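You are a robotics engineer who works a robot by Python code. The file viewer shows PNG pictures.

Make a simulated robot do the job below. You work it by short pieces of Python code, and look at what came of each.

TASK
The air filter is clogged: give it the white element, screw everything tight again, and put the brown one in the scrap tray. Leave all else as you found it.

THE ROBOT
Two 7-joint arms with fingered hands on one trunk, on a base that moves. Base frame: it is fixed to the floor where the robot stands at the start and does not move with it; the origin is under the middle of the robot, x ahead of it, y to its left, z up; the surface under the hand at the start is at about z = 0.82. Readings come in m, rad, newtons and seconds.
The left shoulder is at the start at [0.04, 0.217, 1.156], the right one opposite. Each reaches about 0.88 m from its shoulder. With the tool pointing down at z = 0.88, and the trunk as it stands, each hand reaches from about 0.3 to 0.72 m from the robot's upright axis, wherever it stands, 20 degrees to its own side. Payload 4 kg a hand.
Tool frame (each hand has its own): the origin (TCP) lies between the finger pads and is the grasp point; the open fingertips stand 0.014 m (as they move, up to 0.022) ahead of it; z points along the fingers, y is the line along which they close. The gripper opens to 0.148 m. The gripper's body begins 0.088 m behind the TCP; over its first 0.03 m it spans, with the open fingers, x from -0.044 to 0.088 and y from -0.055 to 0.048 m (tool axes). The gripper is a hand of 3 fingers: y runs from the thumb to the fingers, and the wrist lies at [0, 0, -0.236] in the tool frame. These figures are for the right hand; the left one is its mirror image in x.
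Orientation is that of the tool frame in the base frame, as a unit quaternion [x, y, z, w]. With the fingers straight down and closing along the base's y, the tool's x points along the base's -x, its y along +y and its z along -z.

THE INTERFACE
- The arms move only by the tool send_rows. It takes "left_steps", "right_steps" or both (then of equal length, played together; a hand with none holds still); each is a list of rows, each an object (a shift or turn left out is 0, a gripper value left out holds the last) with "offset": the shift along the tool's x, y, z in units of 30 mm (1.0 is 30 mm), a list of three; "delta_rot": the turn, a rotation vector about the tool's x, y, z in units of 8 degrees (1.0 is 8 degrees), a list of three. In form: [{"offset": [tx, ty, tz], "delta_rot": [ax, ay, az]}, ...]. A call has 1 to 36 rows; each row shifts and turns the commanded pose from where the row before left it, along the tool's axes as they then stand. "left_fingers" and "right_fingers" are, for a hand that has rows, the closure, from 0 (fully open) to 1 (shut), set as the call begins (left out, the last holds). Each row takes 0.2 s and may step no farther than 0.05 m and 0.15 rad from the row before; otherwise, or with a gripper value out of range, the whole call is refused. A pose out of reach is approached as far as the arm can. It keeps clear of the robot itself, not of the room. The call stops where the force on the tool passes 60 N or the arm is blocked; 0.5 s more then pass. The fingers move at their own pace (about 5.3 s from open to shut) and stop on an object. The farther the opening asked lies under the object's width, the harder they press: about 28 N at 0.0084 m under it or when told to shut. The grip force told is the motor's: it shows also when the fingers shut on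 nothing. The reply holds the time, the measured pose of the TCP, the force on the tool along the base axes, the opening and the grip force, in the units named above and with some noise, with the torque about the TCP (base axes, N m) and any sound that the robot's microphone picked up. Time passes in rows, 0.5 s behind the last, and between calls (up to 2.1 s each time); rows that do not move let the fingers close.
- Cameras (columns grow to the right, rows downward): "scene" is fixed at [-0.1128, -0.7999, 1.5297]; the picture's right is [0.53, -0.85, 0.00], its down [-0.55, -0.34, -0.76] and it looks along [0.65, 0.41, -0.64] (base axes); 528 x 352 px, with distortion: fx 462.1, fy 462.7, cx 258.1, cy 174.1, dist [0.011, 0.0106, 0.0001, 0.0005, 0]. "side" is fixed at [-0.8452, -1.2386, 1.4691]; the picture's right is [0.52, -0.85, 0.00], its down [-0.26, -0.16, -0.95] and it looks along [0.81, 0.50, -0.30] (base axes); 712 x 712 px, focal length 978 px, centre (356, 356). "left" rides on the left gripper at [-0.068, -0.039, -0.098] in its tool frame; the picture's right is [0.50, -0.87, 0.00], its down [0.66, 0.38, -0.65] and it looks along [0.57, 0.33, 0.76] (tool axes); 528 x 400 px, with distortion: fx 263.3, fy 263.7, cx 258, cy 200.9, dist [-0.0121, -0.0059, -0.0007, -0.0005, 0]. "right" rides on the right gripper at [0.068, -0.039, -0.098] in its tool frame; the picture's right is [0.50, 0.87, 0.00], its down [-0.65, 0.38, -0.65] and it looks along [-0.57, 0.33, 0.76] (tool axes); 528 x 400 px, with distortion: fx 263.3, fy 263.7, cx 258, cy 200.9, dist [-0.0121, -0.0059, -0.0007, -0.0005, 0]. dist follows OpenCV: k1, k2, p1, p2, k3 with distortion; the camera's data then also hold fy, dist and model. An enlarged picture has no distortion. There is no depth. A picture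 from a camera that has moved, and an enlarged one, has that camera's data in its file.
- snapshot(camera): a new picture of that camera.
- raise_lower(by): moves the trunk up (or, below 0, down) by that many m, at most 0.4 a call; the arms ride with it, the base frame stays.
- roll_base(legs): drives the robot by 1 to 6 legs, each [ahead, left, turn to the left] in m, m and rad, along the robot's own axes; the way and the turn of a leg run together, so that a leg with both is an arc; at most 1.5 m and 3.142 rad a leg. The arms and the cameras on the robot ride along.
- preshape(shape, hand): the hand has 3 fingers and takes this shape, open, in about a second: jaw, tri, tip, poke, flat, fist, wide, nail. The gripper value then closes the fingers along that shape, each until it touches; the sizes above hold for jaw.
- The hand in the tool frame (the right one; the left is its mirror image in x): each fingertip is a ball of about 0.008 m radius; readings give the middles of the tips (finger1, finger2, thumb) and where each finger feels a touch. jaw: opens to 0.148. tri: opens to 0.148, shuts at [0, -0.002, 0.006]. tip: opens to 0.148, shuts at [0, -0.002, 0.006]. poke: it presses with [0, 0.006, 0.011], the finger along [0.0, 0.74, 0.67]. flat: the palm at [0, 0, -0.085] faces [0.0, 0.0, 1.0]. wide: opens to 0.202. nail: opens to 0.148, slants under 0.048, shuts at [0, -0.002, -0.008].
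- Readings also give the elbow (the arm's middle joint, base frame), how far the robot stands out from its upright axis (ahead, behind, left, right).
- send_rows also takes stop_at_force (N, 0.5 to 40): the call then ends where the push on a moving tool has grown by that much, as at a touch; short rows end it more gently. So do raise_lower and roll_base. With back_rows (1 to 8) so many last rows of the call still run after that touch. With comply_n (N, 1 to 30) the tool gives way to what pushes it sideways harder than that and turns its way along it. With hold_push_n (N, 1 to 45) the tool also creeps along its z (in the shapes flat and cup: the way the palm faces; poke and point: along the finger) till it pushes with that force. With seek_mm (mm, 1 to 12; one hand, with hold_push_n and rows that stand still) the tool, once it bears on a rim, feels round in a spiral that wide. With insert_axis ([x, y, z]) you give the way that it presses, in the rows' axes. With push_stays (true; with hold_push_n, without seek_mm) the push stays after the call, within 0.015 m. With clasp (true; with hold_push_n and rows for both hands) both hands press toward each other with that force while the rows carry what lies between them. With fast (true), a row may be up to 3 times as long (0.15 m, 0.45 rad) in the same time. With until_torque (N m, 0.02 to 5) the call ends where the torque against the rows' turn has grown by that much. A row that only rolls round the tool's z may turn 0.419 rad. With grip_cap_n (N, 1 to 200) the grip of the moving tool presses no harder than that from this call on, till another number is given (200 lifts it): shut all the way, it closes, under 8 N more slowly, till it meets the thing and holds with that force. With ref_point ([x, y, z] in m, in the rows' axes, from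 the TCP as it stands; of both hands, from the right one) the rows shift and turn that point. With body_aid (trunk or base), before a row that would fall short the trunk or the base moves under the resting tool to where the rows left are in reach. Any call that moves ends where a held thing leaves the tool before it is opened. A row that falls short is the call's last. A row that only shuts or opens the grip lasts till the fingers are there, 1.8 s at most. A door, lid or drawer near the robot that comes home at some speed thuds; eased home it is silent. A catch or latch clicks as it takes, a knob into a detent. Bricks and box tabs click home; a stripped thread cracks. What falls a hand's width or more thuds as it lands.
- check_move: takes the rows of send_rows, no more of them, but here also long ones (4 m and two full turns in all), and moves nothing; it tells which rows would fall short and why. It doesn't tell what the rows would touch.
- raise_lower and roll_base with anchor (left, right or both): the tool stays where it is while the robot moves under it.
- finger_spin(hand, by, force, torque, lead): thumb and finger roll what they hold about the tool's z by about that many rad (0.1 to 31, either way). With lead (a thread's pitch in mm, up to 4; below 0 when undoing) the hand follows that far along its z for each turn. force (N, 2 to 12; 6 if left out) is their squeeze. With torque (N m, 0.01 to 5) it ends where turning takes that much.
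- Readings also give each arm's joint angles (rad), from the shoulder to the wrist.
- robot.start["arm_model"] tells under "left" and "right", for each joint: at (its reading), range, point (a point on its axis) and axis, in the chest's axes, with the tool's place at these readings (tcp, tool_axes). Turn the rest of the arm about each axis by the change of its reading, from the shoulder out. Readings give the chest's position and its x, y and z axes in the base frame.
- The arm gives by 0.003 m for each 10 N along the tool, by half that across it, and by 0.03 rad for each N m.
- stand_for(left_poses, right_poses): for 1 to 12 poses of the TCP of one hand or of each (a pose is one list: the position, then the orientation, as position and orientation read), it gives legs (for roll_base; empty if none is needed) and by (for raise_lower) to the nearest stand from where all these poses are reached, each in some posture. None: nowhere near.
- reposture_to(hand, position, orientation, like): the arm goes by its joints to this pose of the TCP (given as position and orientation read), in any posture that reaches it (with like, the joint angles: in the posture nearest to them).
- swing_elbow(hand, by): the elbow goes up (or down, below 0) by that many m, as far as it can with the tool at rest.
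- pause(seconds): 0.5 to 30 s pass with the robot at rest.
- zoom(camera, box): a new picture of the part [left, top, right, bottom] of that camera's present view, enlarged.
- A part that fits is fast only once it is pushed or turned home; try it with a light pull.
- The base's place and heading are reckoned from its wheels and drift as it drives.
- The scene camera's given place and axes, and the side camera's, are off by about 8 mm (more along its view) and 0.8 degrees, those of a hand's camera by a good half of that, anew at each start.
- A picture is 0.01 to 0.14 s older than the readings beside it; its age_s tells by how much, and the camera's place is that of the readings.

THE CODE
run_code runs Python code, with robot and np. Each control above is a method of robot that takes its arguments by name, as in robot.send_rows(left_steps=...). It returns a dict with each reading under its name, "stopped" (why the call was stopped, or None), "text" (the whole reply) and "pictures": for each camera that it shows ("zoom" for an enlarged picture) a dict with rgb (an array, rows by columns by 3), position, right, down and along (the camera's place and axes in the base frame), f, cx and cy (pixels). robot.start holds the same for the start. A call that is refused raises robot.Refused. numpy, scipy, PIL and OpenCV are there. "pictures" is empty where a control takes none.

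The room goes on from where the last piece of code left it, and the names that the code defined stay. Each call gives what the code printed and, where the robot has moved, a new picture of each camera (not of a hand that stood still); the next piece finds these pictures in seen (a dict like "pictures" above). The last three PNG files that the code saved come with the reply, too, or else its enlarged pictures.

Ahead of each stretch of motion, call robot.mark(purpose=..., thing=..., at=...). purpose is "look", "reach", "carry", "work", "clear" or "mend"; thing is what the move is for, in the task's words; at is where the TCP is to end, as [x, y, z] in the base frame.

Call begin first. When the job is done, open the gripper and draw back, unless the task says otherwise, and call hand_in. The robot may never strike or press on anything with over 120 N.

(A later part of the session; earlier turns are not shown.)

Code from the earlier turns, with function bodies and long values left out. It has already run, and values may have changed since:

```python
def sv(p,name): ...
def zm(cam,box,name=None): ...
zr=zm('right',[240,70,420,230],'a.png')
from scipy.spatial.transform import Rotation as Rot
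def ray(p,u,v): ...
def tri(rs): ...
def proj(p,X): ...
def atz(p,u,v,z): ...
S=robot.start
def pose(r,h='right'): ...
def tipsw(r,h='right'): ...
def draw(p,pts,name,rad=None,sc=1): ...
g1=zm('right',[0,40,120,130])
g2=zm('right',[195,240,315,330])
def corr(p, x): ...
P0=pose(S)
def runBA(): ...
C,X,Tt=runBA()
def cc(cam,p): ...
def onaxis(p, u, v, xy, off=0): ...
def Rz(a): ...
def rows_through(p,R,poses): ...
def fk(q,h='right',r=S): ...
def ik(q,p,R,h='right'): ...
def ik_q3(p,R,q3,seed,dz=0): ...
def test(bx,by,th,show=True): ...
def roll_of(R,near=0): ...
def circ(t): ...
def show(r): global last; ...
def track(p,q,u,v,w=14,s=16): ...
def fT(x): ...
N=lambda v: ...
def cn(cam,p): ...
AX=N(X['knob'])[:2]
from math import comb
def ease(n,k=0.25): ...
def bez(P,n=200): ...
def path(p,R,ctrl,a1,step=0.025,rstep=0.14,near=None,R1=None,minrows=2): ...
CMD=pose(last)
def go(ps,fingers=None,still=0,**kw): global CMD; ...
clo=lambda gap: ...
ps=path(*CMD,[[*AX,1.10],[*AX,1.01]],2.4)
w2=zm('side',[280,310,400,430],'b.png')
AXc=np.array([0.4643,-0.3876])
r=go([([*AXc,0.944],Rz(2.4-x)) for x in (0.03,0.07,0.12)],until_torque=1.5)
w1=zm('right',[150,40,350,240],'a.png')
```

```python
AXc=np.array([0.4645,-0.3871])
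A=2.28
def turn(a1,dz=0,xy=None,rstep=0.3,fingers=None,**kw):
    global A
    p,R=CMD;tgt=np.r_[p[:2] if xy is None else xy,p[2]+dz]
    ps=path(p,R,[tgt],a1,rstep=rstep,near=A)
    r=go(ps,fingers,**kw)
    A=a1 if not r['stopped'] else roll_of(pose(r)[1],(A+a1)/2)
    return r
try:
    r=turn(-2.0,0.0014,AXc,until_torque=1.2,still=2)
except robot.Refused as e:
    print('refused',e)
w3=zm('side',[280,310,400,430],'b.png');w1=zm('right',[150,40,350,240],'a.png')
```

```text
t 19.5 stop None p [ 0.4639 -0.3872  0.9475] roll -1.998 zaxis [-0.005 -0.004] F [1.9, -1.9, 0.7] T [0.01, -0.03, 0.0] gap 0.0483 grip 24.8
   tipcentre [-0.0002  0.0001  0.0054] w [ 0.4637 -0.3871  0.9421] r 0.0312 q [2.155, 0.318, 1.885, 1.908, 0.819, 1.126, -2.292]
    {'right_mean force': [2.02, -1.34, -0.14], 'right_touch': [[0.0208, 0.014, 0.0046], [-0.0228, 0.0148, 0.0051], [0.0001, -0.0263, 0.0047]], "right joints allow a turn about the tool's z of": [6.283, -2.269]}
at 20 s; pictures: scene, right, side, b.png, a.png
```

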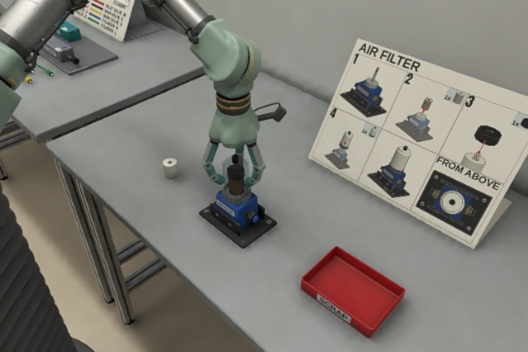

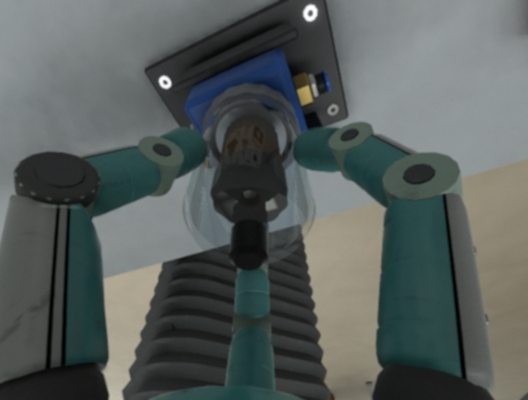

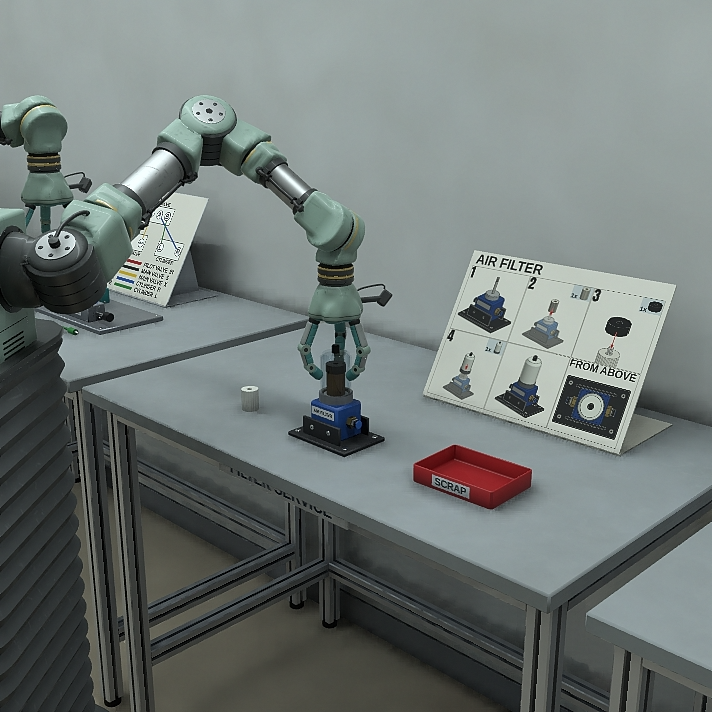

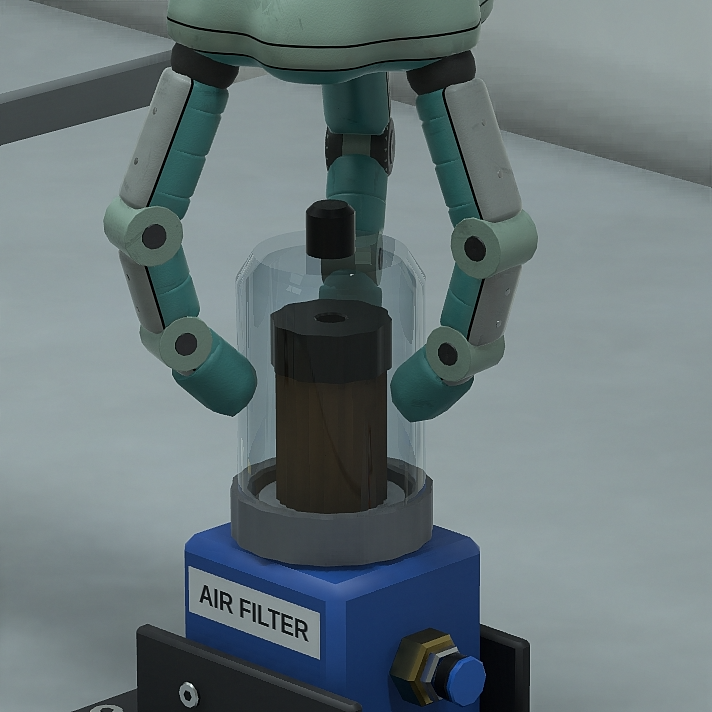

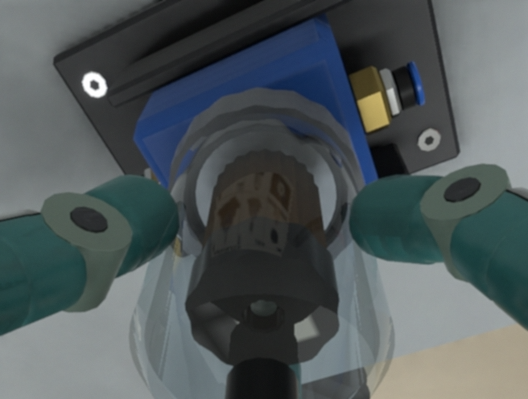

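```python
def turn(a1,dz=0,xy=None,rstep=0.36,fingers=None,wait=0,**kw):
    global A
    p,R=CMD;tgt=np.r_[p[:2] if xy is None else xy,p[2]+dz]
    ps=[(p,R)]*wait+path(p,R,[tgt],a1,rstep=rstep,near=A)
    r=go(ps,fingers,**kw)
    A=a1 if not r['stopped'] else roll_of(pose(r)[1],(A+a1)/2)
    return r
_rt=rows_through
def rows_through(p,R,poses):
    return [{k:[round(x,7)+0.0 for x in v] for k,v in w.items()} for w in _rt(p,R,poses)]
TOT=4.4
AXc=np.array([0.4648,-0.3872])
r=turn(3.0,0,AXc,fingers=clo(0.066),wait=2,rstep=0.4)
r=turn(-2.2,5.2/6.283*0.002+0.0012,fingers=1.0,wait=3,still=2,grip_cap_n=15);TOT+=5.2
w3=zm('side',[280,310,400,430],'b.png');print(track(w2,w3,330,220,22,40))
```

```text
t 24.7 stop None p [ 0.4619 -0.3873  0.9482] roll 3.006 zaxis [-0.004  0.002] F [0.4, -0.8, -0.5] T [0.0, -0.02, 0.0] gap 0.0663 grip 0.1
   tipcentre [-0.0001 -0.0001  0.0058] w [ 0.4617 -0.3873  0.9424] r 0.0409 q [1.377, 0.291, 1.332, 1.909, 0.7, 2.463, 1.89]
    {"right joints allow a turn about the tool's z of": [1.396, -6.283]}
t 30.7 stop None p [ 0.4625 -0.3862  0.9486] roll -2.201 zaxis [-0.003 -0.001] F [-1.4, 2.1, -2.2] T [0.03, -0.01, 0.0] gap 0.0494 grip 15.4
   tipcentre [-0.0004 -0.0003  0.0054] w [ 0.4625 -0.3858  0.9432] r 0.0319 q [2.356, 0.391, 2.012, 1.908, 0.649, 0.874, -2.236]
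    {'right_mean force': [-0.63, 1.39, -1.83], 'right_touch': [[0.0228, 0.0125, 0.0051], [-0.023, 0.012, 0.005], [-0.0006, -0.0272, 0.0062]], "right joints allow a turn about the tool's z of": [6.283, -2.094]}
(np.float64(329.44908651709557), np.float64(209.66911044716835))
at 31 s; pictures: scene, right, side, b.png
```

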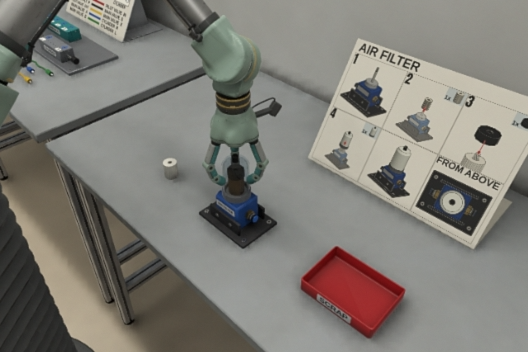

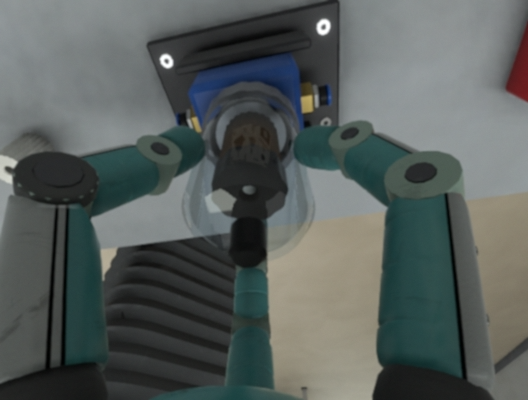

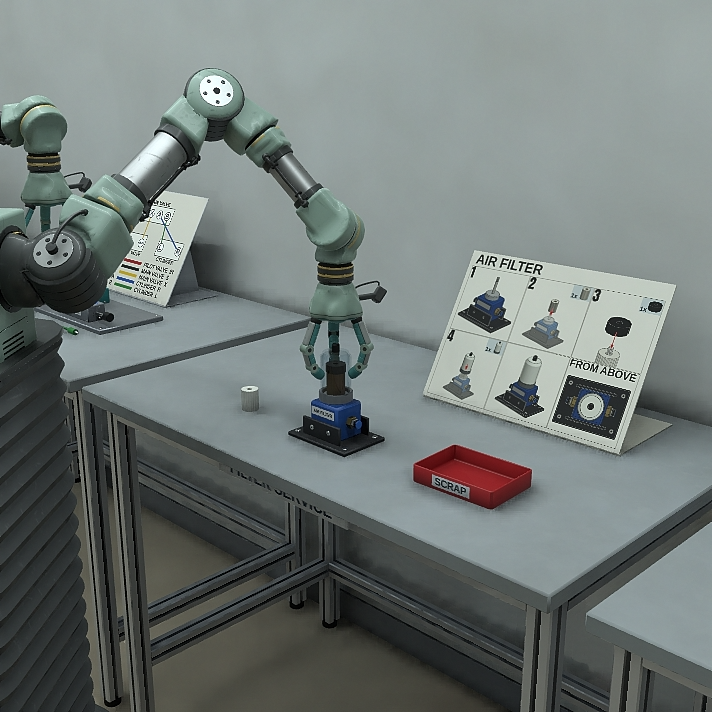

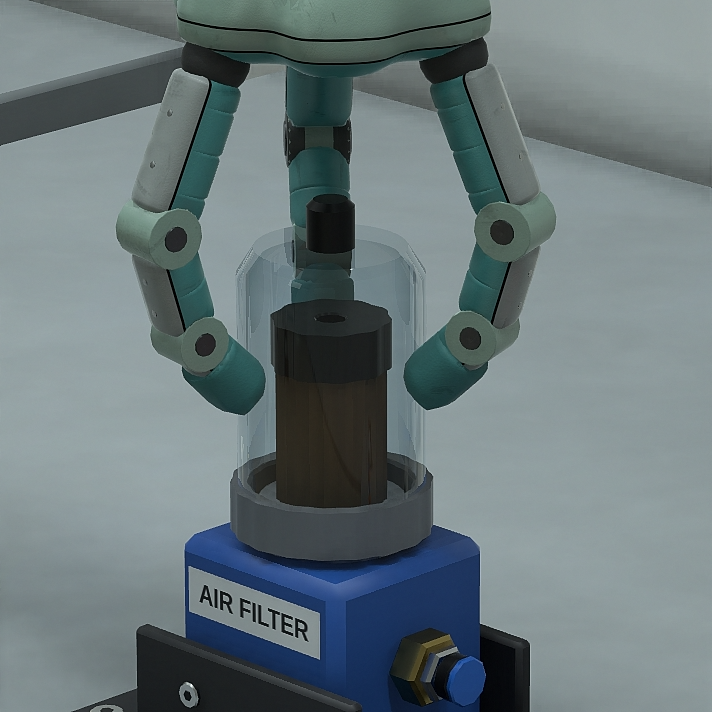

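```python
def centre_err(r):
    p,R=pose(r);c_,_=circ(r['right_fingertips'])
    return R.apply([c_[0],c_[1],0])[:2]*0.5+np.array(r['right_mean force'][:2])*0.00015
pull=0.0012
for i in range(3):
    xy=CMD[0][:2]+0.6*centre_err(last)
    r=turn(3.3,-pull,xy,fingers=clo(0.066),wait=2,rstep=0.4)
    pull=0.002
    r=turn(-1.7,5/6.283*0.002+pull,fingers=1.0,wait=3,still=2);TOT+=5
    w3=zm('side',[280,310,400,430],'b.png');print(TOT,CMD[0],'rise px',220-track(w2,w3,330,220,22,45)[1],'expected',TOT/9.6*10.3)
    if r['stopped'] or r['right_mean force'][2]>-1.5:break
```

```text
t 36.1 stop None p [ 0.4621 -0.3866  0.95  ] roll -2.981 zaxis [-0.002  0.004] F [-0.7, 0.9, 0.2] T [-0.01, -0.03, 0.0] gap 0.0653 grip 0.1
   tipcentre [-0.0002 -0.0003  0.0061] w [ 0.4619 -0.3863  0.9439] r 0.0408 q [1.382, 0.291, 1.332, 1.906, 0.698, 2.459, 2.19]
    {"right joints allow a turn about the tool's z of": [1.047, -6.283]}
t 41.9 stop None p [ 0.4628 -0.387   0.9507] roll -1.694 zaxis [-0.001  0.001] F [-0.5, 1.7, -3.8] T [0.07, -0.01, -0.02] gap 0.0488 grip 14.9
   tipcentre [-0.0006 -0.      0.0051] w [ 0.4628 -0.3864  0.9456] r 0.0317 q [2.323, 0.377, 1.988, 1.908, 0.684, 0.922, -1.785]
    {'right_mean force': [-0.62, 2.22, -3.5], 'right_touch': [[0.0211, 0.0133, 0.0045], [-0.0238, 0.0131, 0.0068], [-0.0011, -0.0268, 0.0056]], "right joints allow a turn about the tool's z of": [6.109, -2.618]}
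14.600000000000001 [ 0.4647 -0.3869  0.9506] rise px 15.83262936770916 expected 15.664583333333336
t 47.3 stop None p [ 0.4627 -0.3873  0.951 ] roll -2.977 zaxis [-0.004  0.   ] F [0.6, 0.6, -0.7] T [0.0, 0.03, -0.01] gap 0.0649 grip 0.1
   tipcentre [-0.0006 -0.0008  0.0057] w [ 0.4622 -0.3864  0.9453] r 0.0403 q [1.37, 0.295, 1.321, 1.906, 0.682, 2.491, 2.171]
    {"right joints allow a turn about the tool's z of": [1.047, -6.283]}
t 53.0 stop None p [ 0.4619 -0.3873  0.955 ] roll -1.697 zaxis [0.001 0.002] F [-0.1, 0.1, -0.9] T [0.0, 0.03, -0.02] gap 0.0486 grip 14.8
   tipcentre [-0.     -0.0005  0.0054] w [ 0.4624 -0.3872  0.9496] r 0.0323 q [2.332, 0.368, 1.983, 1.909, 0.679, 0.923, -1.784]
    {'right_mean force': [-0.12, 0.18, -0.78], 'right_touch': [[0.0241, 0.0128, 0.0063], [-0.0222, 0.0129, 0.005], [0.0011, -0.0274, 0.0054]], "right joints allow a turn about the tool's z of": [6.109, -2.618]}
19.6 [ 0.4647 -0.3866  0.9522] rise px 29.38729664683342 expected 21.029166666666672
at 53 s; pictures: scene, right, side, b.png
```

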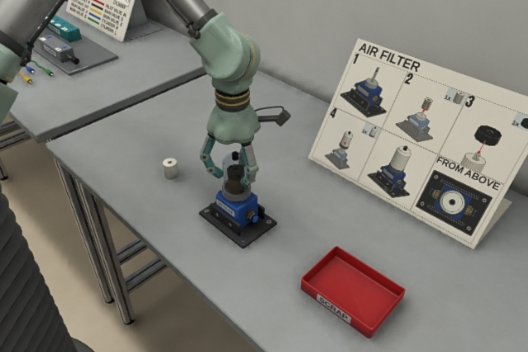

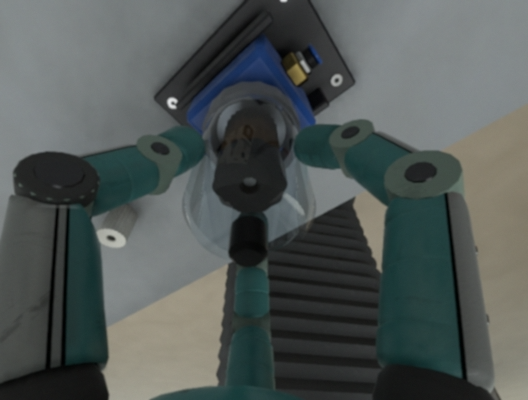

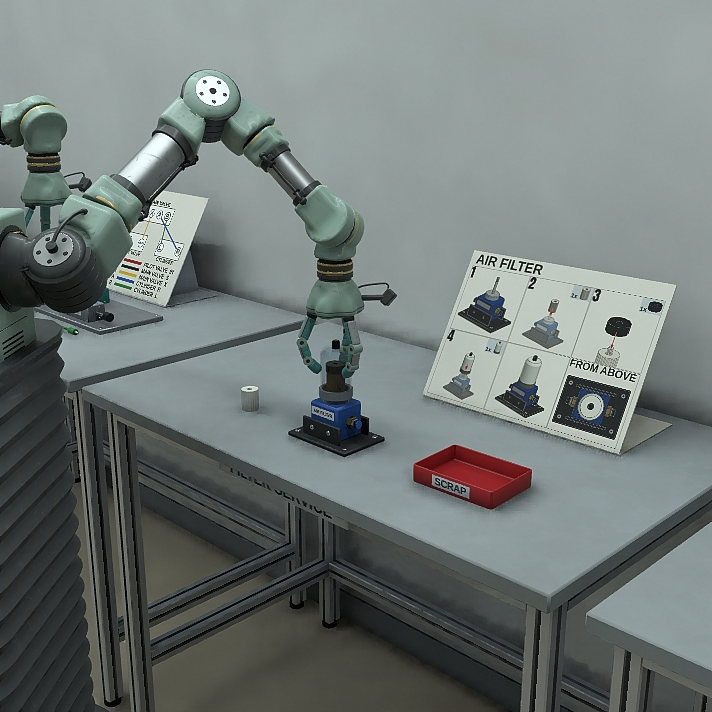

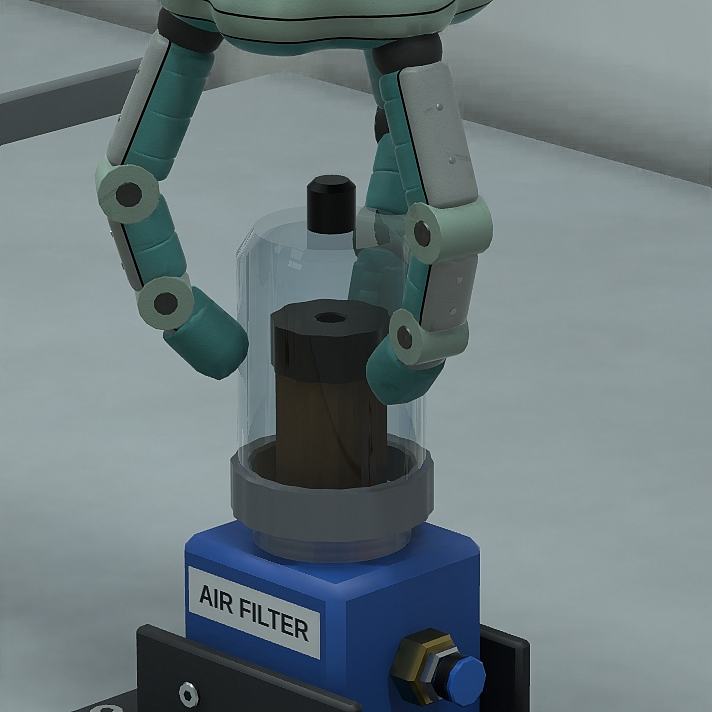

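```python
def poly(P,rad):
    P=[np.array(x,float) for x in P];out=[P[0]]
    for i in range(1,len(P)-1):
        a_,b_=P[i-1]-P[i],P[i+1]-P[i];la,lb=np.linalg.norm(a_),np.linalg.norm(b_)
        ra,rb=rad[i-1]
        out+=list(bez([P[i]+a_/la*min(ra,la),P[i],P[i]+b_/lb*min(rb,lb)],30))
    return np.array(out+[P[-1]])
def travel(P,rad,a1,step=0.024,rstep=0.14,fingers=None,send=True,**kw):
    global A
    Cv=poly([CMD[0]]+P,rad);L=np.r_[0,np.cumsum(np.linalg.norm(np.diff(Cv,axis=0),axis=1)+1e-9)]
    tilt0=(CMD[1]*Rz(A).inv()).as_rotvec();n=3
    while True:
        s=ease(n);m=np.diff(np.r_[0,s]).max()
        if m*L[-1]<=step and m*abs(a1-A)<=rstep:break
        n+=1
    assert n<=36-kw.get('still',0),n
    ps=[(np.array([np.interp(x*L[-1],L,Cv[:,i]) for i in range(3)]),Rot.from_rotvec(tilt0*(1-x))*Rz(A+(a1-A)*x)) for x in s]
    ps=[CMD]*kw.pop('wait',0)+ps
    ck=robot.check_move(right_steps=rows_through(*CMD,ps))['text'].split('\n')[0];print(n,ck)
    if not send or not ck.startswith('every'):return None
    r=go(ps,fingers,**kw);A=a1 if not r['stopped'] else roll_of(pose(r)[1],(A+a1)/2)
    return r
AXc=CMD[0][:2].copy()
bowl_ref=zm('right',[150,60,350,280]);bowl_free_side=w3
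BP=np.array([0.60,-0.43])
robot.mark(purpose='carry',thing='air filter bowl',at=[0.60,-0.43,0.875])
r=travel([[*AXc,1.04],[*BP,1.04],[*BP,0.883]],[(0.025,0.04),(0.075,0.11)],0.8,still=2)
if r and not r['stopped']:
    r=go([([*BP,z],Rz(A)) for z in np.arange(0.881,0.8695,-0.002)],stop_at_force=2)
w3=zm('side',[340,300,470,430],'b.png')
```

```text
24 every row is in reach
t 58.3 stop None p [ 0.5977 -0.4317  0.8856] roll 0.804 zaxis [-0.002 -0.004] F [0.3, 0.1, 0.4] T [-0.04, 0.0, 0.0] gap 0.0488 grip 15.4
   tipcentre [ 0.0006 -0.0009  0.0053] w [ 0.5966 -0.4319  0.8803] r 0.0319 q [1.504, 0.443, 1.6, 1.223, 1.033, 1.873, 0.543]
    {'right_mean force': [0.31, -0.36, -0.99], 'right_touch': [[0.0244, 0.0114, 0.0046], [-0.0233, 0.0135, 0.0054], [0.001, -0.0283, 0.0058]], "right joints allow a turn about the tool's z of": [2.793, -4.538]}
t 60.3 stop stopped in row 6 (right hand): the force on the tool changed by as much as was asked; the commanded pose now lies on the row's line, as far along as the tool got p [ 0.5977 -0.4307  0.8761] roll 0.804 zaxis [-0.002 -0.004] F [0.7, 0.1, 0.5] T [-0.03, 0.05, -0.03] gap 0.0485 grip 15.0
   tipcentre [ 0.0006 -0.0009  0.0053] w [ 0.5966 -0.4309  0.8708] r 0.0319 q [1.48, 0.44, 1.611, 1.22, 1.058, 1.862, 0.552]
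    {'right_touch': [[0.0235, 0.0123, 0.0051], [-0.0224, 0.0136, 0.0048], [0.0006, -0.0269, 0.0054]], "right joints allow a turn about the tool's z of": [2.793, -4.538], 'stopped in row 6 (right hand)': "the force on the tool changed by as much as was asked; the commanded pose now lies on the row's line, as far along as the tool got"}
at 60 s; pictures: scene, right, side, b.png
```

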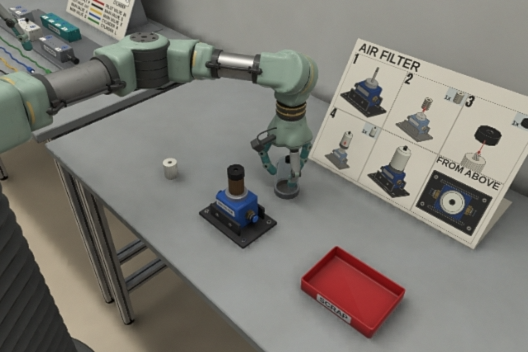

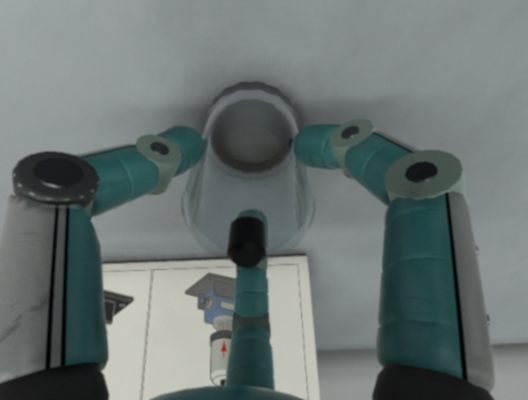

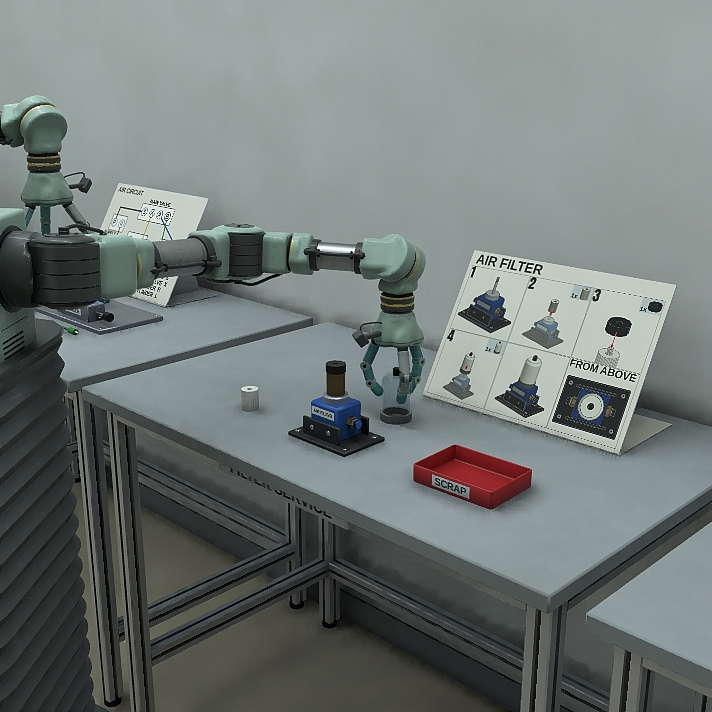

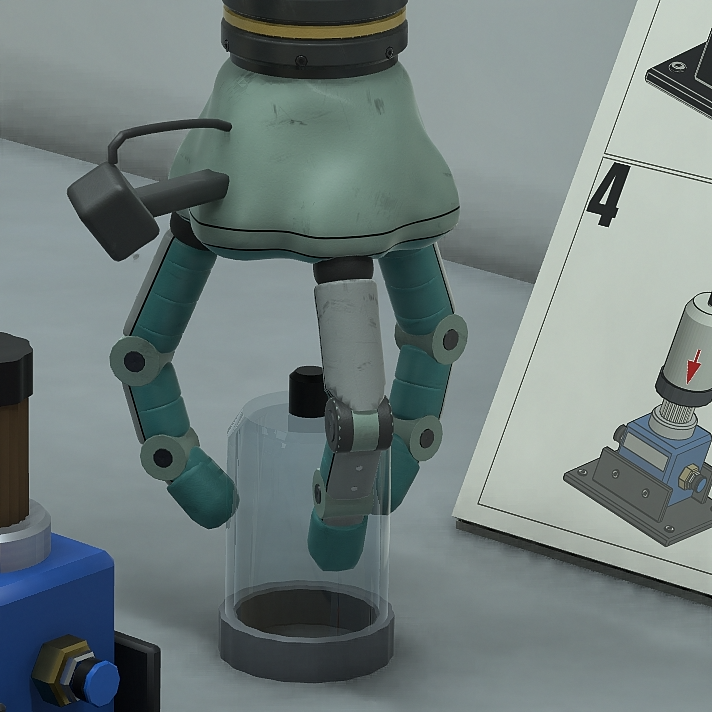

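```python
AXc=np.array([0.4625,-0.3871]);BP=np.array([0.5977,-0.4307]);BOWL_AT=np.array([0.5970,-0.4309]);BOWL_Z=0.876
CMD=(np.r_[BP,0.876],Rz(0.8));A=0.8
def go(ps,fingers=None,still=0,**kw):
    global CMD
    rows=rows_through(*CMD,ps)+[{'offset':[0,0,0]}]*still
    if fingers is not None: kw['right_fingers']=float(fingers)
    r=robot.send_rows(right_steps=rows,**kw)
    if ps: CMD=(np.array(ps[-1][0],float),ps[-1][1])
    show(r)
    if r['stopped'] or 'hold_push_n' in kw:
        p,R=pose(r);a_=roll_of(CMD[1]);am=roll_of(R,a_)
        xy=CMD[0][:2] if np.linalg.norm(p[:2]-CMD[0][:2])<0.003 and 'seek_mm' not in kw else p[:2]
        CMD=(np.r_[xy,p[2]],CMD[1]*Rot.from_rotvec([0,0,am-a_ if abs(am-a_)>0.012 else 0]))
    return r
robot.mark(purpose='clear',thing='air filter bowl',at=[0.598,-0.431,0.95])
r=go([],clo(0.07),still=1)
robot.mark(purpose='reach',thing='black nut on the element',at=[0.4625,-0.387,0.9565])
r=travel([[*BP,1.01],[*AXc,1.01],[*AXc,0.975]],[(0.075,0.07),(0.06,0.033)],3.3)
w1=zm('right',[170,50,340,200],'a.png');w3=zm('side',[280,310,400,430],'b.png')
```

```text
t 61.4 stop None p [ 0.5977 -0.4306  0.876 ] roll 0.804 zaxis [ 0.    -0.004] F [0.3, 0.4, 0.1] T [-0.01, 0.0, 0.01] gap 0.0697 grip 0.0
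   tipcentre [ 0.0001 -0.0004  0.006 ] w [ 0.5974 -0.4308  0.87  ] r 0.0427 q [1.48, 0.44, 1.611, 1.222, 1.058, 1.862, 0.55]
    {'right_mean force': [0.13, 0.09, 0.58], "right joints allow a turn about the tool's z of": [2.793, -4.538]}
24 every row is in reach
t 66.7 stop None p [ 0.4622 -0.3876  0.9733] roll -2.979 zaxis [-0.002 -0.002] F [-0.8, 0.4, -0.1] T [-0.02, -0.01, 0.04] gap 0.0696 grip 0.1
   tipcentre [ 0.0003 -0.0002  0.0059] w [ 0.4625 -0.3874  0.9674] r 0.0429 q [1.445, 0.298, 1.288, 1.901, 0.632, 2.463, 2.176]
    {"right joints allow a turn about the tool's z of": [1.047, -6.283]}
at 67 s; pictures: scene, right, side, a.png, b.png
```

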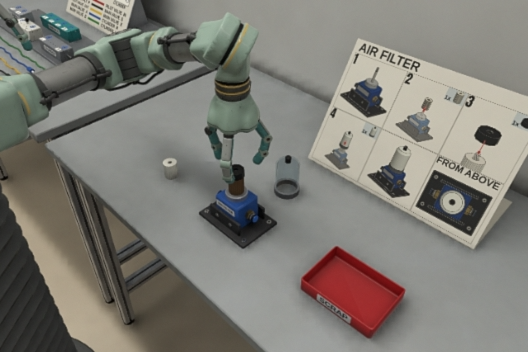

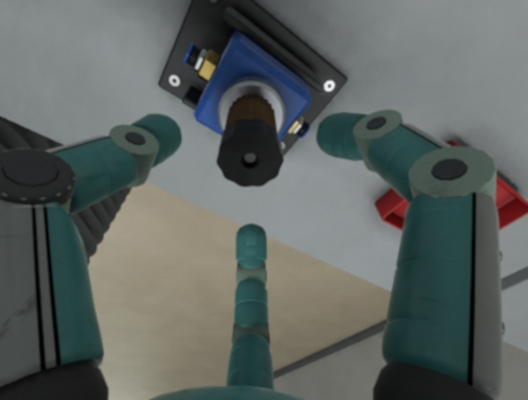

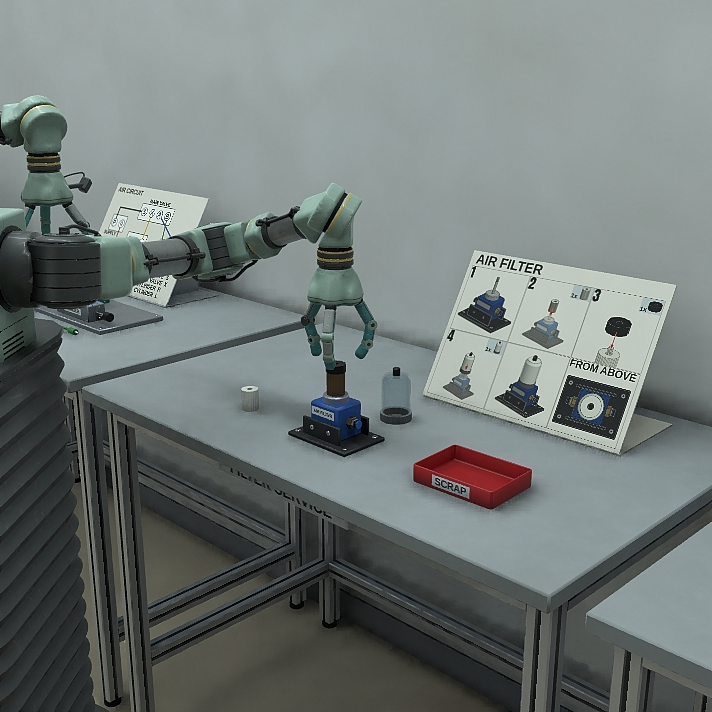

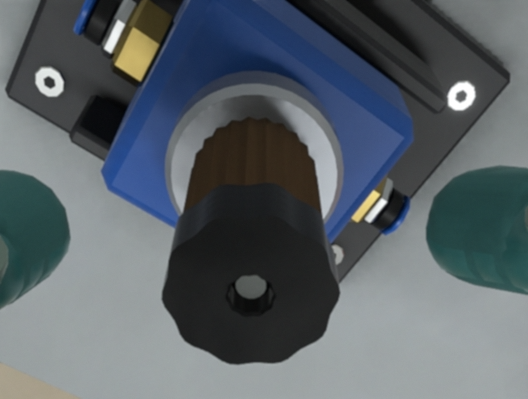

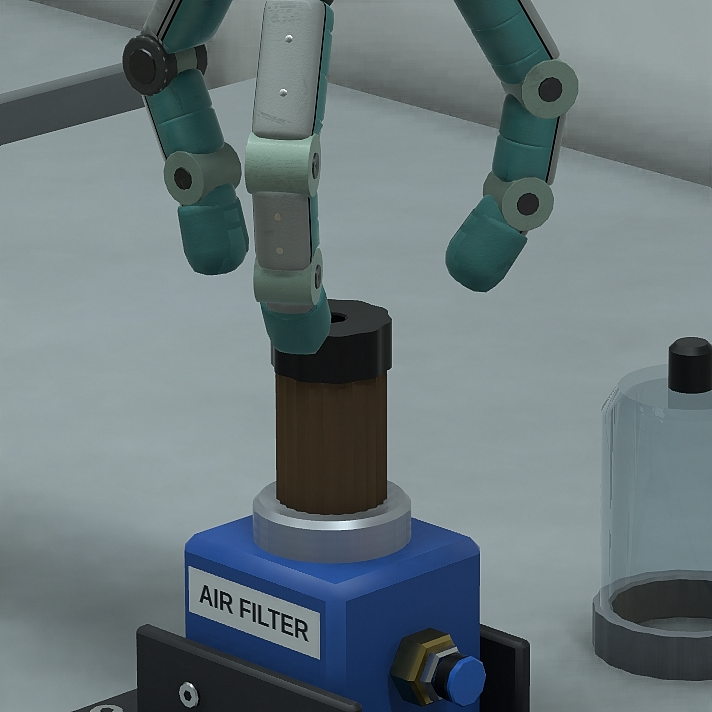

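```python
_q=cc('right',g2)
TC={'position':P0[1].inv().apply(_q['position']-P0[0]),**{k:P0[1].inv().apply(_q[k]) for k in('right','down','along')}}
def ct(p): return {**p,**TC}
print(TC)
W=ct(w1)
print(tri([ray(W,250,294),(np.zeros(3),np.array([0,0,1.]))]))
for z in (0.016,0.018,0.02):
    print(z,atz(W,250,294,z),np.linalg.norm(atz(W,162,295,z)-atz(W,340,291,z)))
draw(cn('side',w3),tipsw(last),'b.png',.008)
print(g2['position'],zr['position'],S['pictures']['right']['position'],g1['position'])
```

```text
{'position': array([ 0.0661, -0.0335, -0.0981]), 'right': array([ 0.4974,  0.8675, -0.0015]), 'down': array([-0.656 ,  0.3749, -0.655 ]), 'along': array([-0.5677,  0.3268,  0.7556])}
(array([-0.0001, -0.0001,  0.0194]), [np.float64(0.0001343990165749323), np.float64(0.00013439901657493473)])
0.016 [ 0.0018 -0.0012  0.016 ] 0.03397133975489279
0.018 [ 0.0007 -0.0006  0.018 ] 0.03456660642243756
0.02 [-0.0004 -0.0001  0.02  ] 0.035161873089982316
[ 0.3314 -0.5458  1.2059] [ 0.3314 -0.5458  1.2059] [ 0.3314 -0.5458  1.2059] [ 0.3314 -0.5458  1.2059]
at 67 s; pictures: b.png
```

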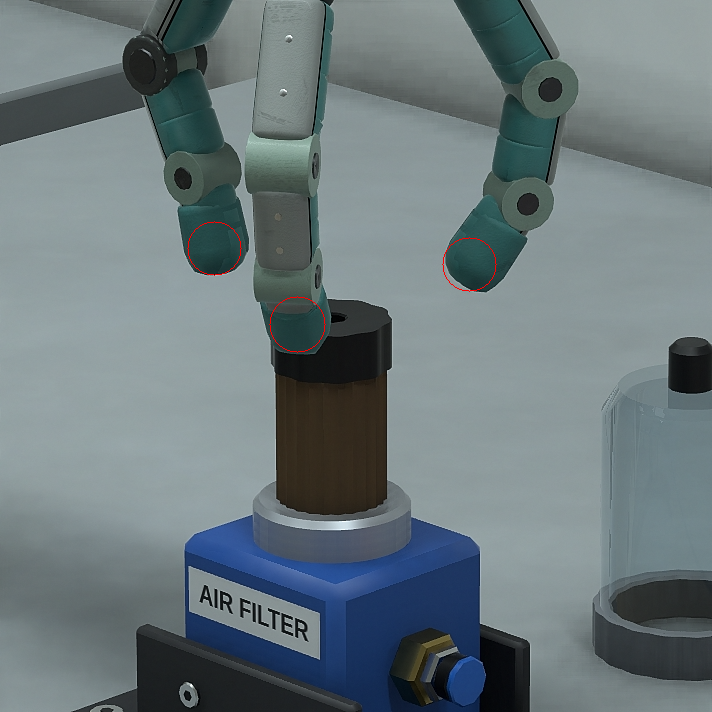

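```python
r=go(path(*CMD,[[*AXc,0.9555]],A,step=0.008,near=A),clo(0.044))
r=go([],1.0,still=2,grip_cap_n=20)
n0=zm('right',[170,70,340,220],'a.png');s0=zm('side',[295,325,375,405],'b.png')
robot.mark(purpose='work',thing='black nut (unscrew)',at=[0.4625,-0.387,0.958])
r=go([(CMD[0],Rz(A-x)) for x in (0.03,0.07,0.12)],until_torque=1.0);A-=0.12
n1=zm('right',[170,70,340,220],'c.png')
```

```text
t 67.9 stop None p [ 0.4622 -0.387   0.9553] roll -2.981 zaxis [-0.002 -0.002] F [-0.3, -0.1, -0.3] T [-0.02, -0.01, -0.02] gap 0.0449 grip 0.0
   tipcentre [ 0.0005 -0.0003  0.0057] w [ 0.4627 -0.3868  0.9496] r 0.0298 q [1.389, 0.291, 1.312, 1.911, 0.675, 2.475, 2.175]
    {"right joints allow a turn about the tool's z of": [1.047, -6.283]}
t 69.3 stop None p [ 0.4612 -0.3872  0.955 ] roll -2.983 zaxis [-0.002 -0.004] F [0.0, 0.4, -0.1] T [-0.02, -0.02, 0.05] gap 0.0305 grip 20.3
   tipcentre [ 0.0007 -0.0003  0.0049] w [ 0.4619 -0.3871  0.9501] r 0.0217 q [1.388, 0.291, 1.314, 1.911, 0.677, 2.475, 2.173]
    {'right_mean force': [-0.05, 0.07, 0.35], 'right_touch': [[0.0153, 0.0104, 0.0044], [-0.0149, 0.007, 0.0054], [0.0006, -0.0169, 0.0047]], "right joints allow a turn about the tool's z of": [1.047, -6.283]}
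t 70.5 stop None p [ 0.4637 -0.3868  0.9552] roll -3.096 zaxis [-0.004  0.   ] F [0.8, 0.7, -0.2] T [0.03, -0.01, -0.05] gap 0.0305 grip 19.8
   tipcentre [-0.0005 -0.0002  0.0051] w [ 0.4632 -0.3866  0.9501] r 0.0219 q [1.405, 0.29, 1.325, 1.906, 0.693, 2.438, 2.089]
    {'right_touch': [[0.014, 0.01, 0.0041], [-0.0169, 0.0071, 0.0048], [0.0, -0.0176, 0.0051]], "right joints allow a turn about the tool's z of": [1.222, -6.283]}
at 70 s; pictures: scene, right, side, a.png, b.png, c.png
```

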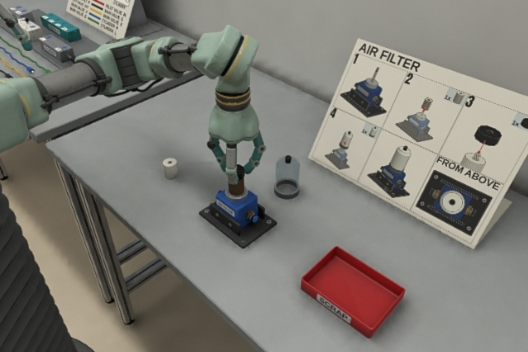

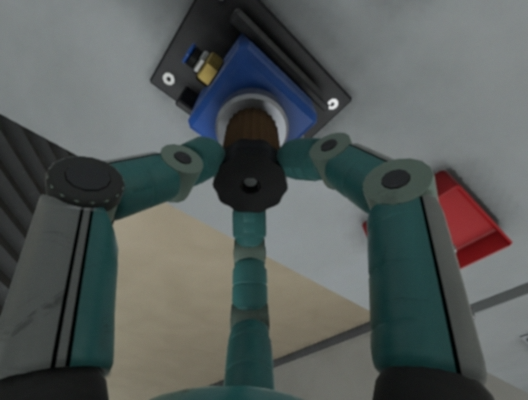

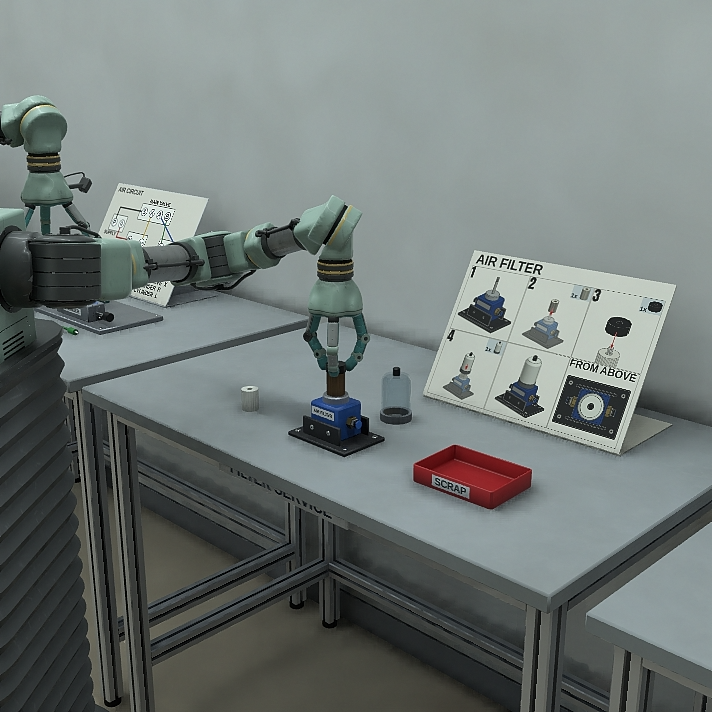

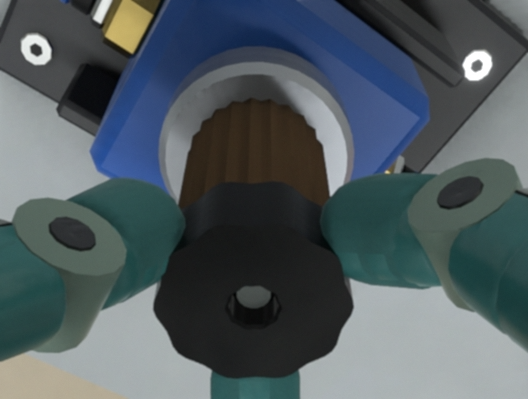

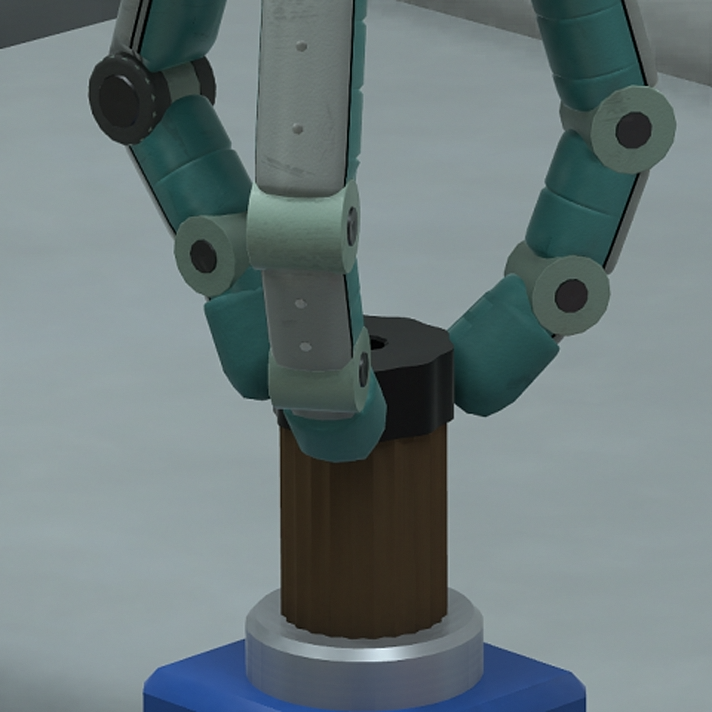

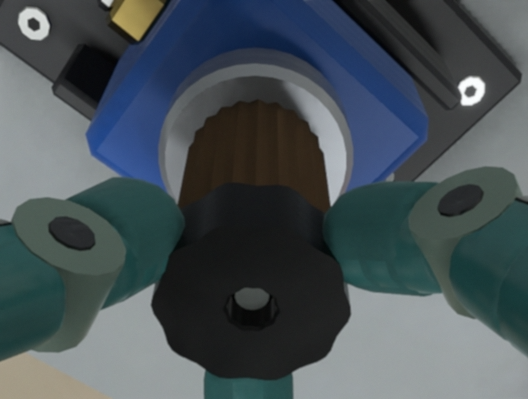

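```python
PIT=0.00125;pull=0.0018
r=turn(-1.7,5/6.283*PIT+pull,still=2,grip_cap_n=14);TOTN=5
NS=[]
def nutpics():
    NS.append((zm('right',[170,70,340,220],'a.png'),zm('side',[295,325,375,405],'b.png')))
nutpics()
if not r['stopped'] and r['right_mean force'][2]<-1.2:
    xy=CMD[0][:2]+0.6*centre_err(last)
    r=turn(3.3,-pull,xy,fingers=clo(0.046),wait=2,rstep=0.4)
    r=turn(-1.7,5/6.283*PIT+pull,fingers=1.0,wait=3,still=2);TOTN+=5
    nutpics()
print(TOTN,CMD[0])
```

```text
t 74.6 stop None p [ 0.4628 -0.3878  0.956 ] roll -1.702 zaxis [-0.     0.003] F [2.4, 2.4, -2.9] T [0.03, 0.02, -0.05] gap 0.0303 grip 14.3
   tipcentre [0.0004 0.     0.0056] w [ 0.4628 -0.3882  0.9504] r 0.0225 q [2.346, 0.372, 1.983, 1.908, 0.658, 0.922, -1.775]
    {'right_mean force': [2.65, 2.93, -2.59], 'right_touch': [[0.0141, 0.0105, 0.005], [-0.014, 0.008, 0.005], [0.0016, -0.0167, 0.0056]], "right joints allow a turn about the tool's z of": [6.109, -2.618]}
t 80.5 stop None p [ 0.4626 -0.388   0.9573] roll -2.977 zaxis [-0.004 -0.004] F [0.8, -0.2, -0.2] T [-0.04, 0.0, -0.01] gap 0.0454 grip 0.0
   tipcentre [ 0.0006 -0.0001  0.006 ] w [ 0.4632 -0.388   0.9513] r 0.0306 q [1.384, 0.295, 1.304, 1.909, 0.661, 2.496, 2.162]
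    {"right joints allow a turn about the tool's z of": [1.047, -6.283]}
t 86.0 stop None p [ 0.4627 -0.388   0.9578] roll -1.697 zaxis [-0.     0.006] F [0.7, 1.0, -2.9] T [0.03, -0.02, -0.08] gap 0.0293 grip 14.3
   tipcentre [-0.0001  0.0005  0.0056] w [ 0.4622 -0.3879  0.9522] r 0.0223 q [2.349, 0.372, 1.981, 1.906, 0.654, 0.925, -1.768]
    {'right_mean force': [0.35, 1.96, -3.39], 'right_touch': [[0.015, 0.0078, 0.0068], [-0.0142, 0.0097, 0.0049], [0.0002, -0.0171, 0.0058]], "right joints allow a turn about the tool's z of": [6.109, -2.618]}
10 [ 0.4628 -0.387   0.9593]
at 86 s; pictures: scene, right, side, a.png, b.png
```

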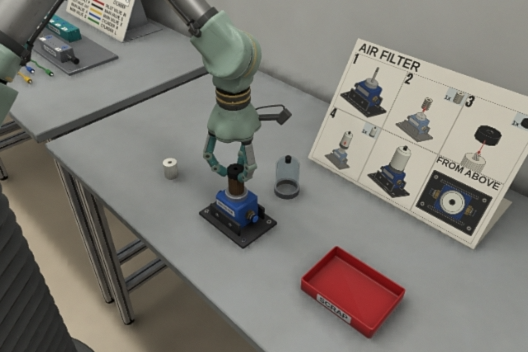

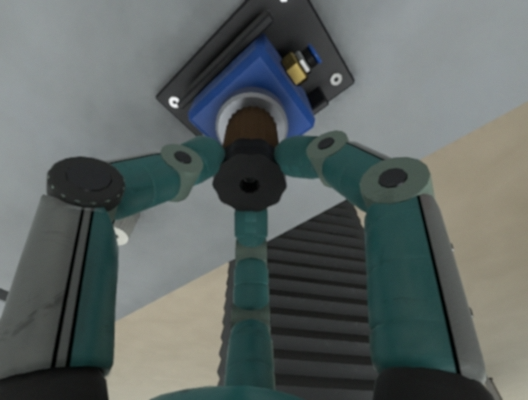

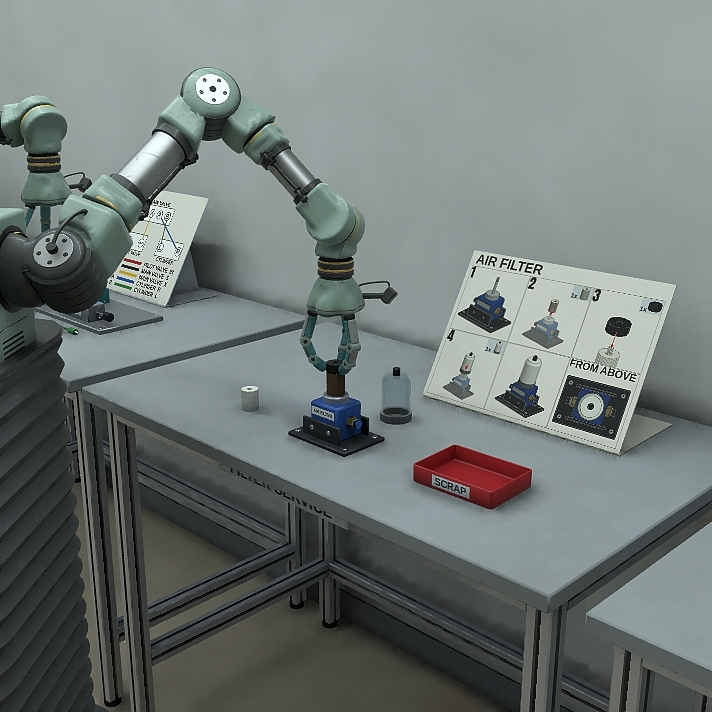

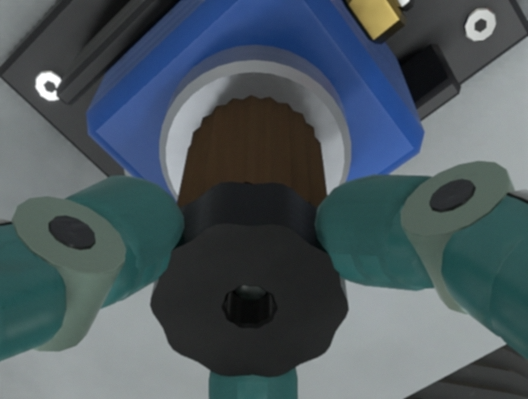

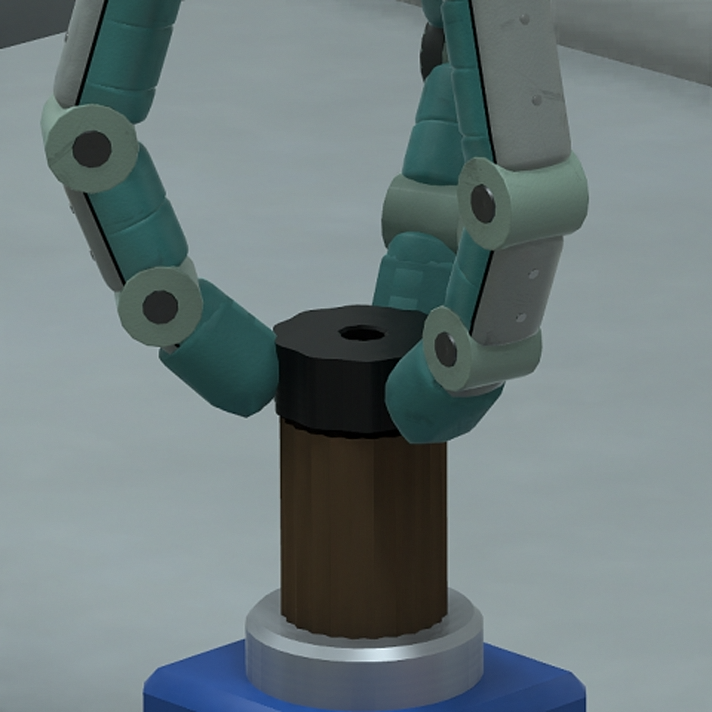

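```python
for i in range(4):
    xy=CMD[0][:2]+0.6*centre_err(last)
    r=turn(3.3,-pull,xy,fingers=clo(0.046),wait=2,rstep=0.4)
    r=turn(-1.7,5/6.283*PIT+pull,fingers=1.0,wait=3,still=2);TOTN+=5
    nutpics();print(TOTN,CMD[0],track(NS[1][1],NS[-1][1],361,332,26,45))
    if r['stopped'] or r['right_mean force'][2]>-1.3:break
```

```text
t 91.1 stop None p [ 0.4613 -0.3868  0.9588] roll -2.975 zaxis [-0.004 -0.002] F [0.3, 0.8, 0.6] T [0.01, -0.01, 0.0] gap 0.0461 grip 0.1
   tipcentre [-0.0004 -0.0003  0.0062] w [ 0.4609 -0.3864  0.9526] r 0.0307 q [1.377, 0.3, 1.3, 1.904, 0.648, 2.522, 2.147]
    {"right joints allow a turn about the tool's z of": [1.047, -6.283]}
t 96.7 stop None p [ 0.4635 -0.3866  0.9589] roll -1.694 zaxis [-0.005 -0.003] F [0.2, 1.8, -2.2] T [0.02, -0.03, -0.03] gap 0.0299 grip 13.9
   tipcentre [ 0.0002 -0.      0.0051] w [ 0.4635 -0.3868  0.9538] r 0.0220 q [2.342, 0.361, 1.976, 1.908, 0.656, 0.93, -1.768]
    {'right_mean force': [0.78, 1.92, -1.81], 'right_touch': [[0.013, 0.0103, 0.0052], [-0.0152, 0.0084, 0.0048], [0.0009, -0.0169, 0.006]], "right joints allow a turn about the tool's z of": [6.109, -2.443]}
15 [ 0.4626 -0.3868  0.9603] (np.float64(361.38148349523544), np.float64(327.17999026179314))
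t 101.7 stop None p [ 0.4617 -0.3869  0.9582] roll -2.973 zaxis [-0.004 -0.002] F [0.6, -0.1, 0.1] T [0.0, 0.0, -0.01] gap 0.0469 grip 0.0
   tipcentre [ 0.0003 -0.0005  0.0059] w [ 0.462  -0.3864  0.9523] r 0.0309 q [1.395, 0.295, 1.306, 1.908, 0.658, 2.487, 2.171]
    {"right joints allow a turn about the tool's z of": [1.047, -6.283]}
t 107.5 stop None p [ 0.4636 -0.3869  0.96  ] roll -1.698 zaxis [-0.003 -0.   ] F [3.6, 3.4, -3.8] T [0.03, -0.07, -0.04] gap 0.0299 grip 14.1
   tipcentre [0.0003 0.0002 0.0051] w [ 0.4635 -0.3872  0.9549] r 0.0224 q [2.372, 0.372, 1.99, 1.908, 0.627, 0.906, -1.738]
    {'right_mean force': [3.44, 3.03, -3.94], 'right_touch': [[0.0143, 0.0084, 0.0049], [-0.0143, 0.0093, 0.0046], [0.0002, -0.017, 0.0073]], "right joints allow a turn about the tool's z of": [6.109, -2.443]}
20 [ 0.4627 -0.3866  0.9613] (np.float64(361.32711642980576), np.float64(322.1682152748108))
t 113.3 stop None p [ 0.4612 -0.3861  0.9615] roll -2.979 zaxis [-0.004  0.   ] F [-0.5, -0.5, -0.3] T [0.02, 0.02, 0.0] gap 0.046 grip 0.2
   tipcentre [-0.0004  0.0006  0.006 ] w [ 0.4607 -0.3866  0.9555] r 0.0317 q [1.4, 0.297, 1.3, 1.906, 0.649, 2.494, 2.159]
    {"right joints allow a turn about the tool's z of": [1.047, -6.283]}
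t 118.8 stop None p [ 0.4639 -0.3863  0.9627] roll -1.695 zaxis [-0.001  0.001] F [3.0, 1.6, -1.4] T [0.04, -0.02, -0.04] gap 0.0296 grip 14.3
   tipcentre [0.0007 0.0007 0.0058] w [ 0.4633 -0.387   0.9569] r 0.0228 q [2.37, 0.368, 1.984, 1.906, 0.627, 0.915, -1.738]
    {'right_mean force': [1.85, 2.33, -0.47], 'right_touch': [[0.0152, 0.0096, 0.0057], [-0.0152, 0.0079, 0.0069], [0.0012, -0.017, 0.0058]], "right joints allow a turn about the tool's z of": [6.109, -2.443]}
25 [ 0.463  -0.3865  0.9623] (np.float64(361.3033390343189), np.float64(317.28247740864754))
at 119 s; pictures: scene, right, side, a.png, b.png
```

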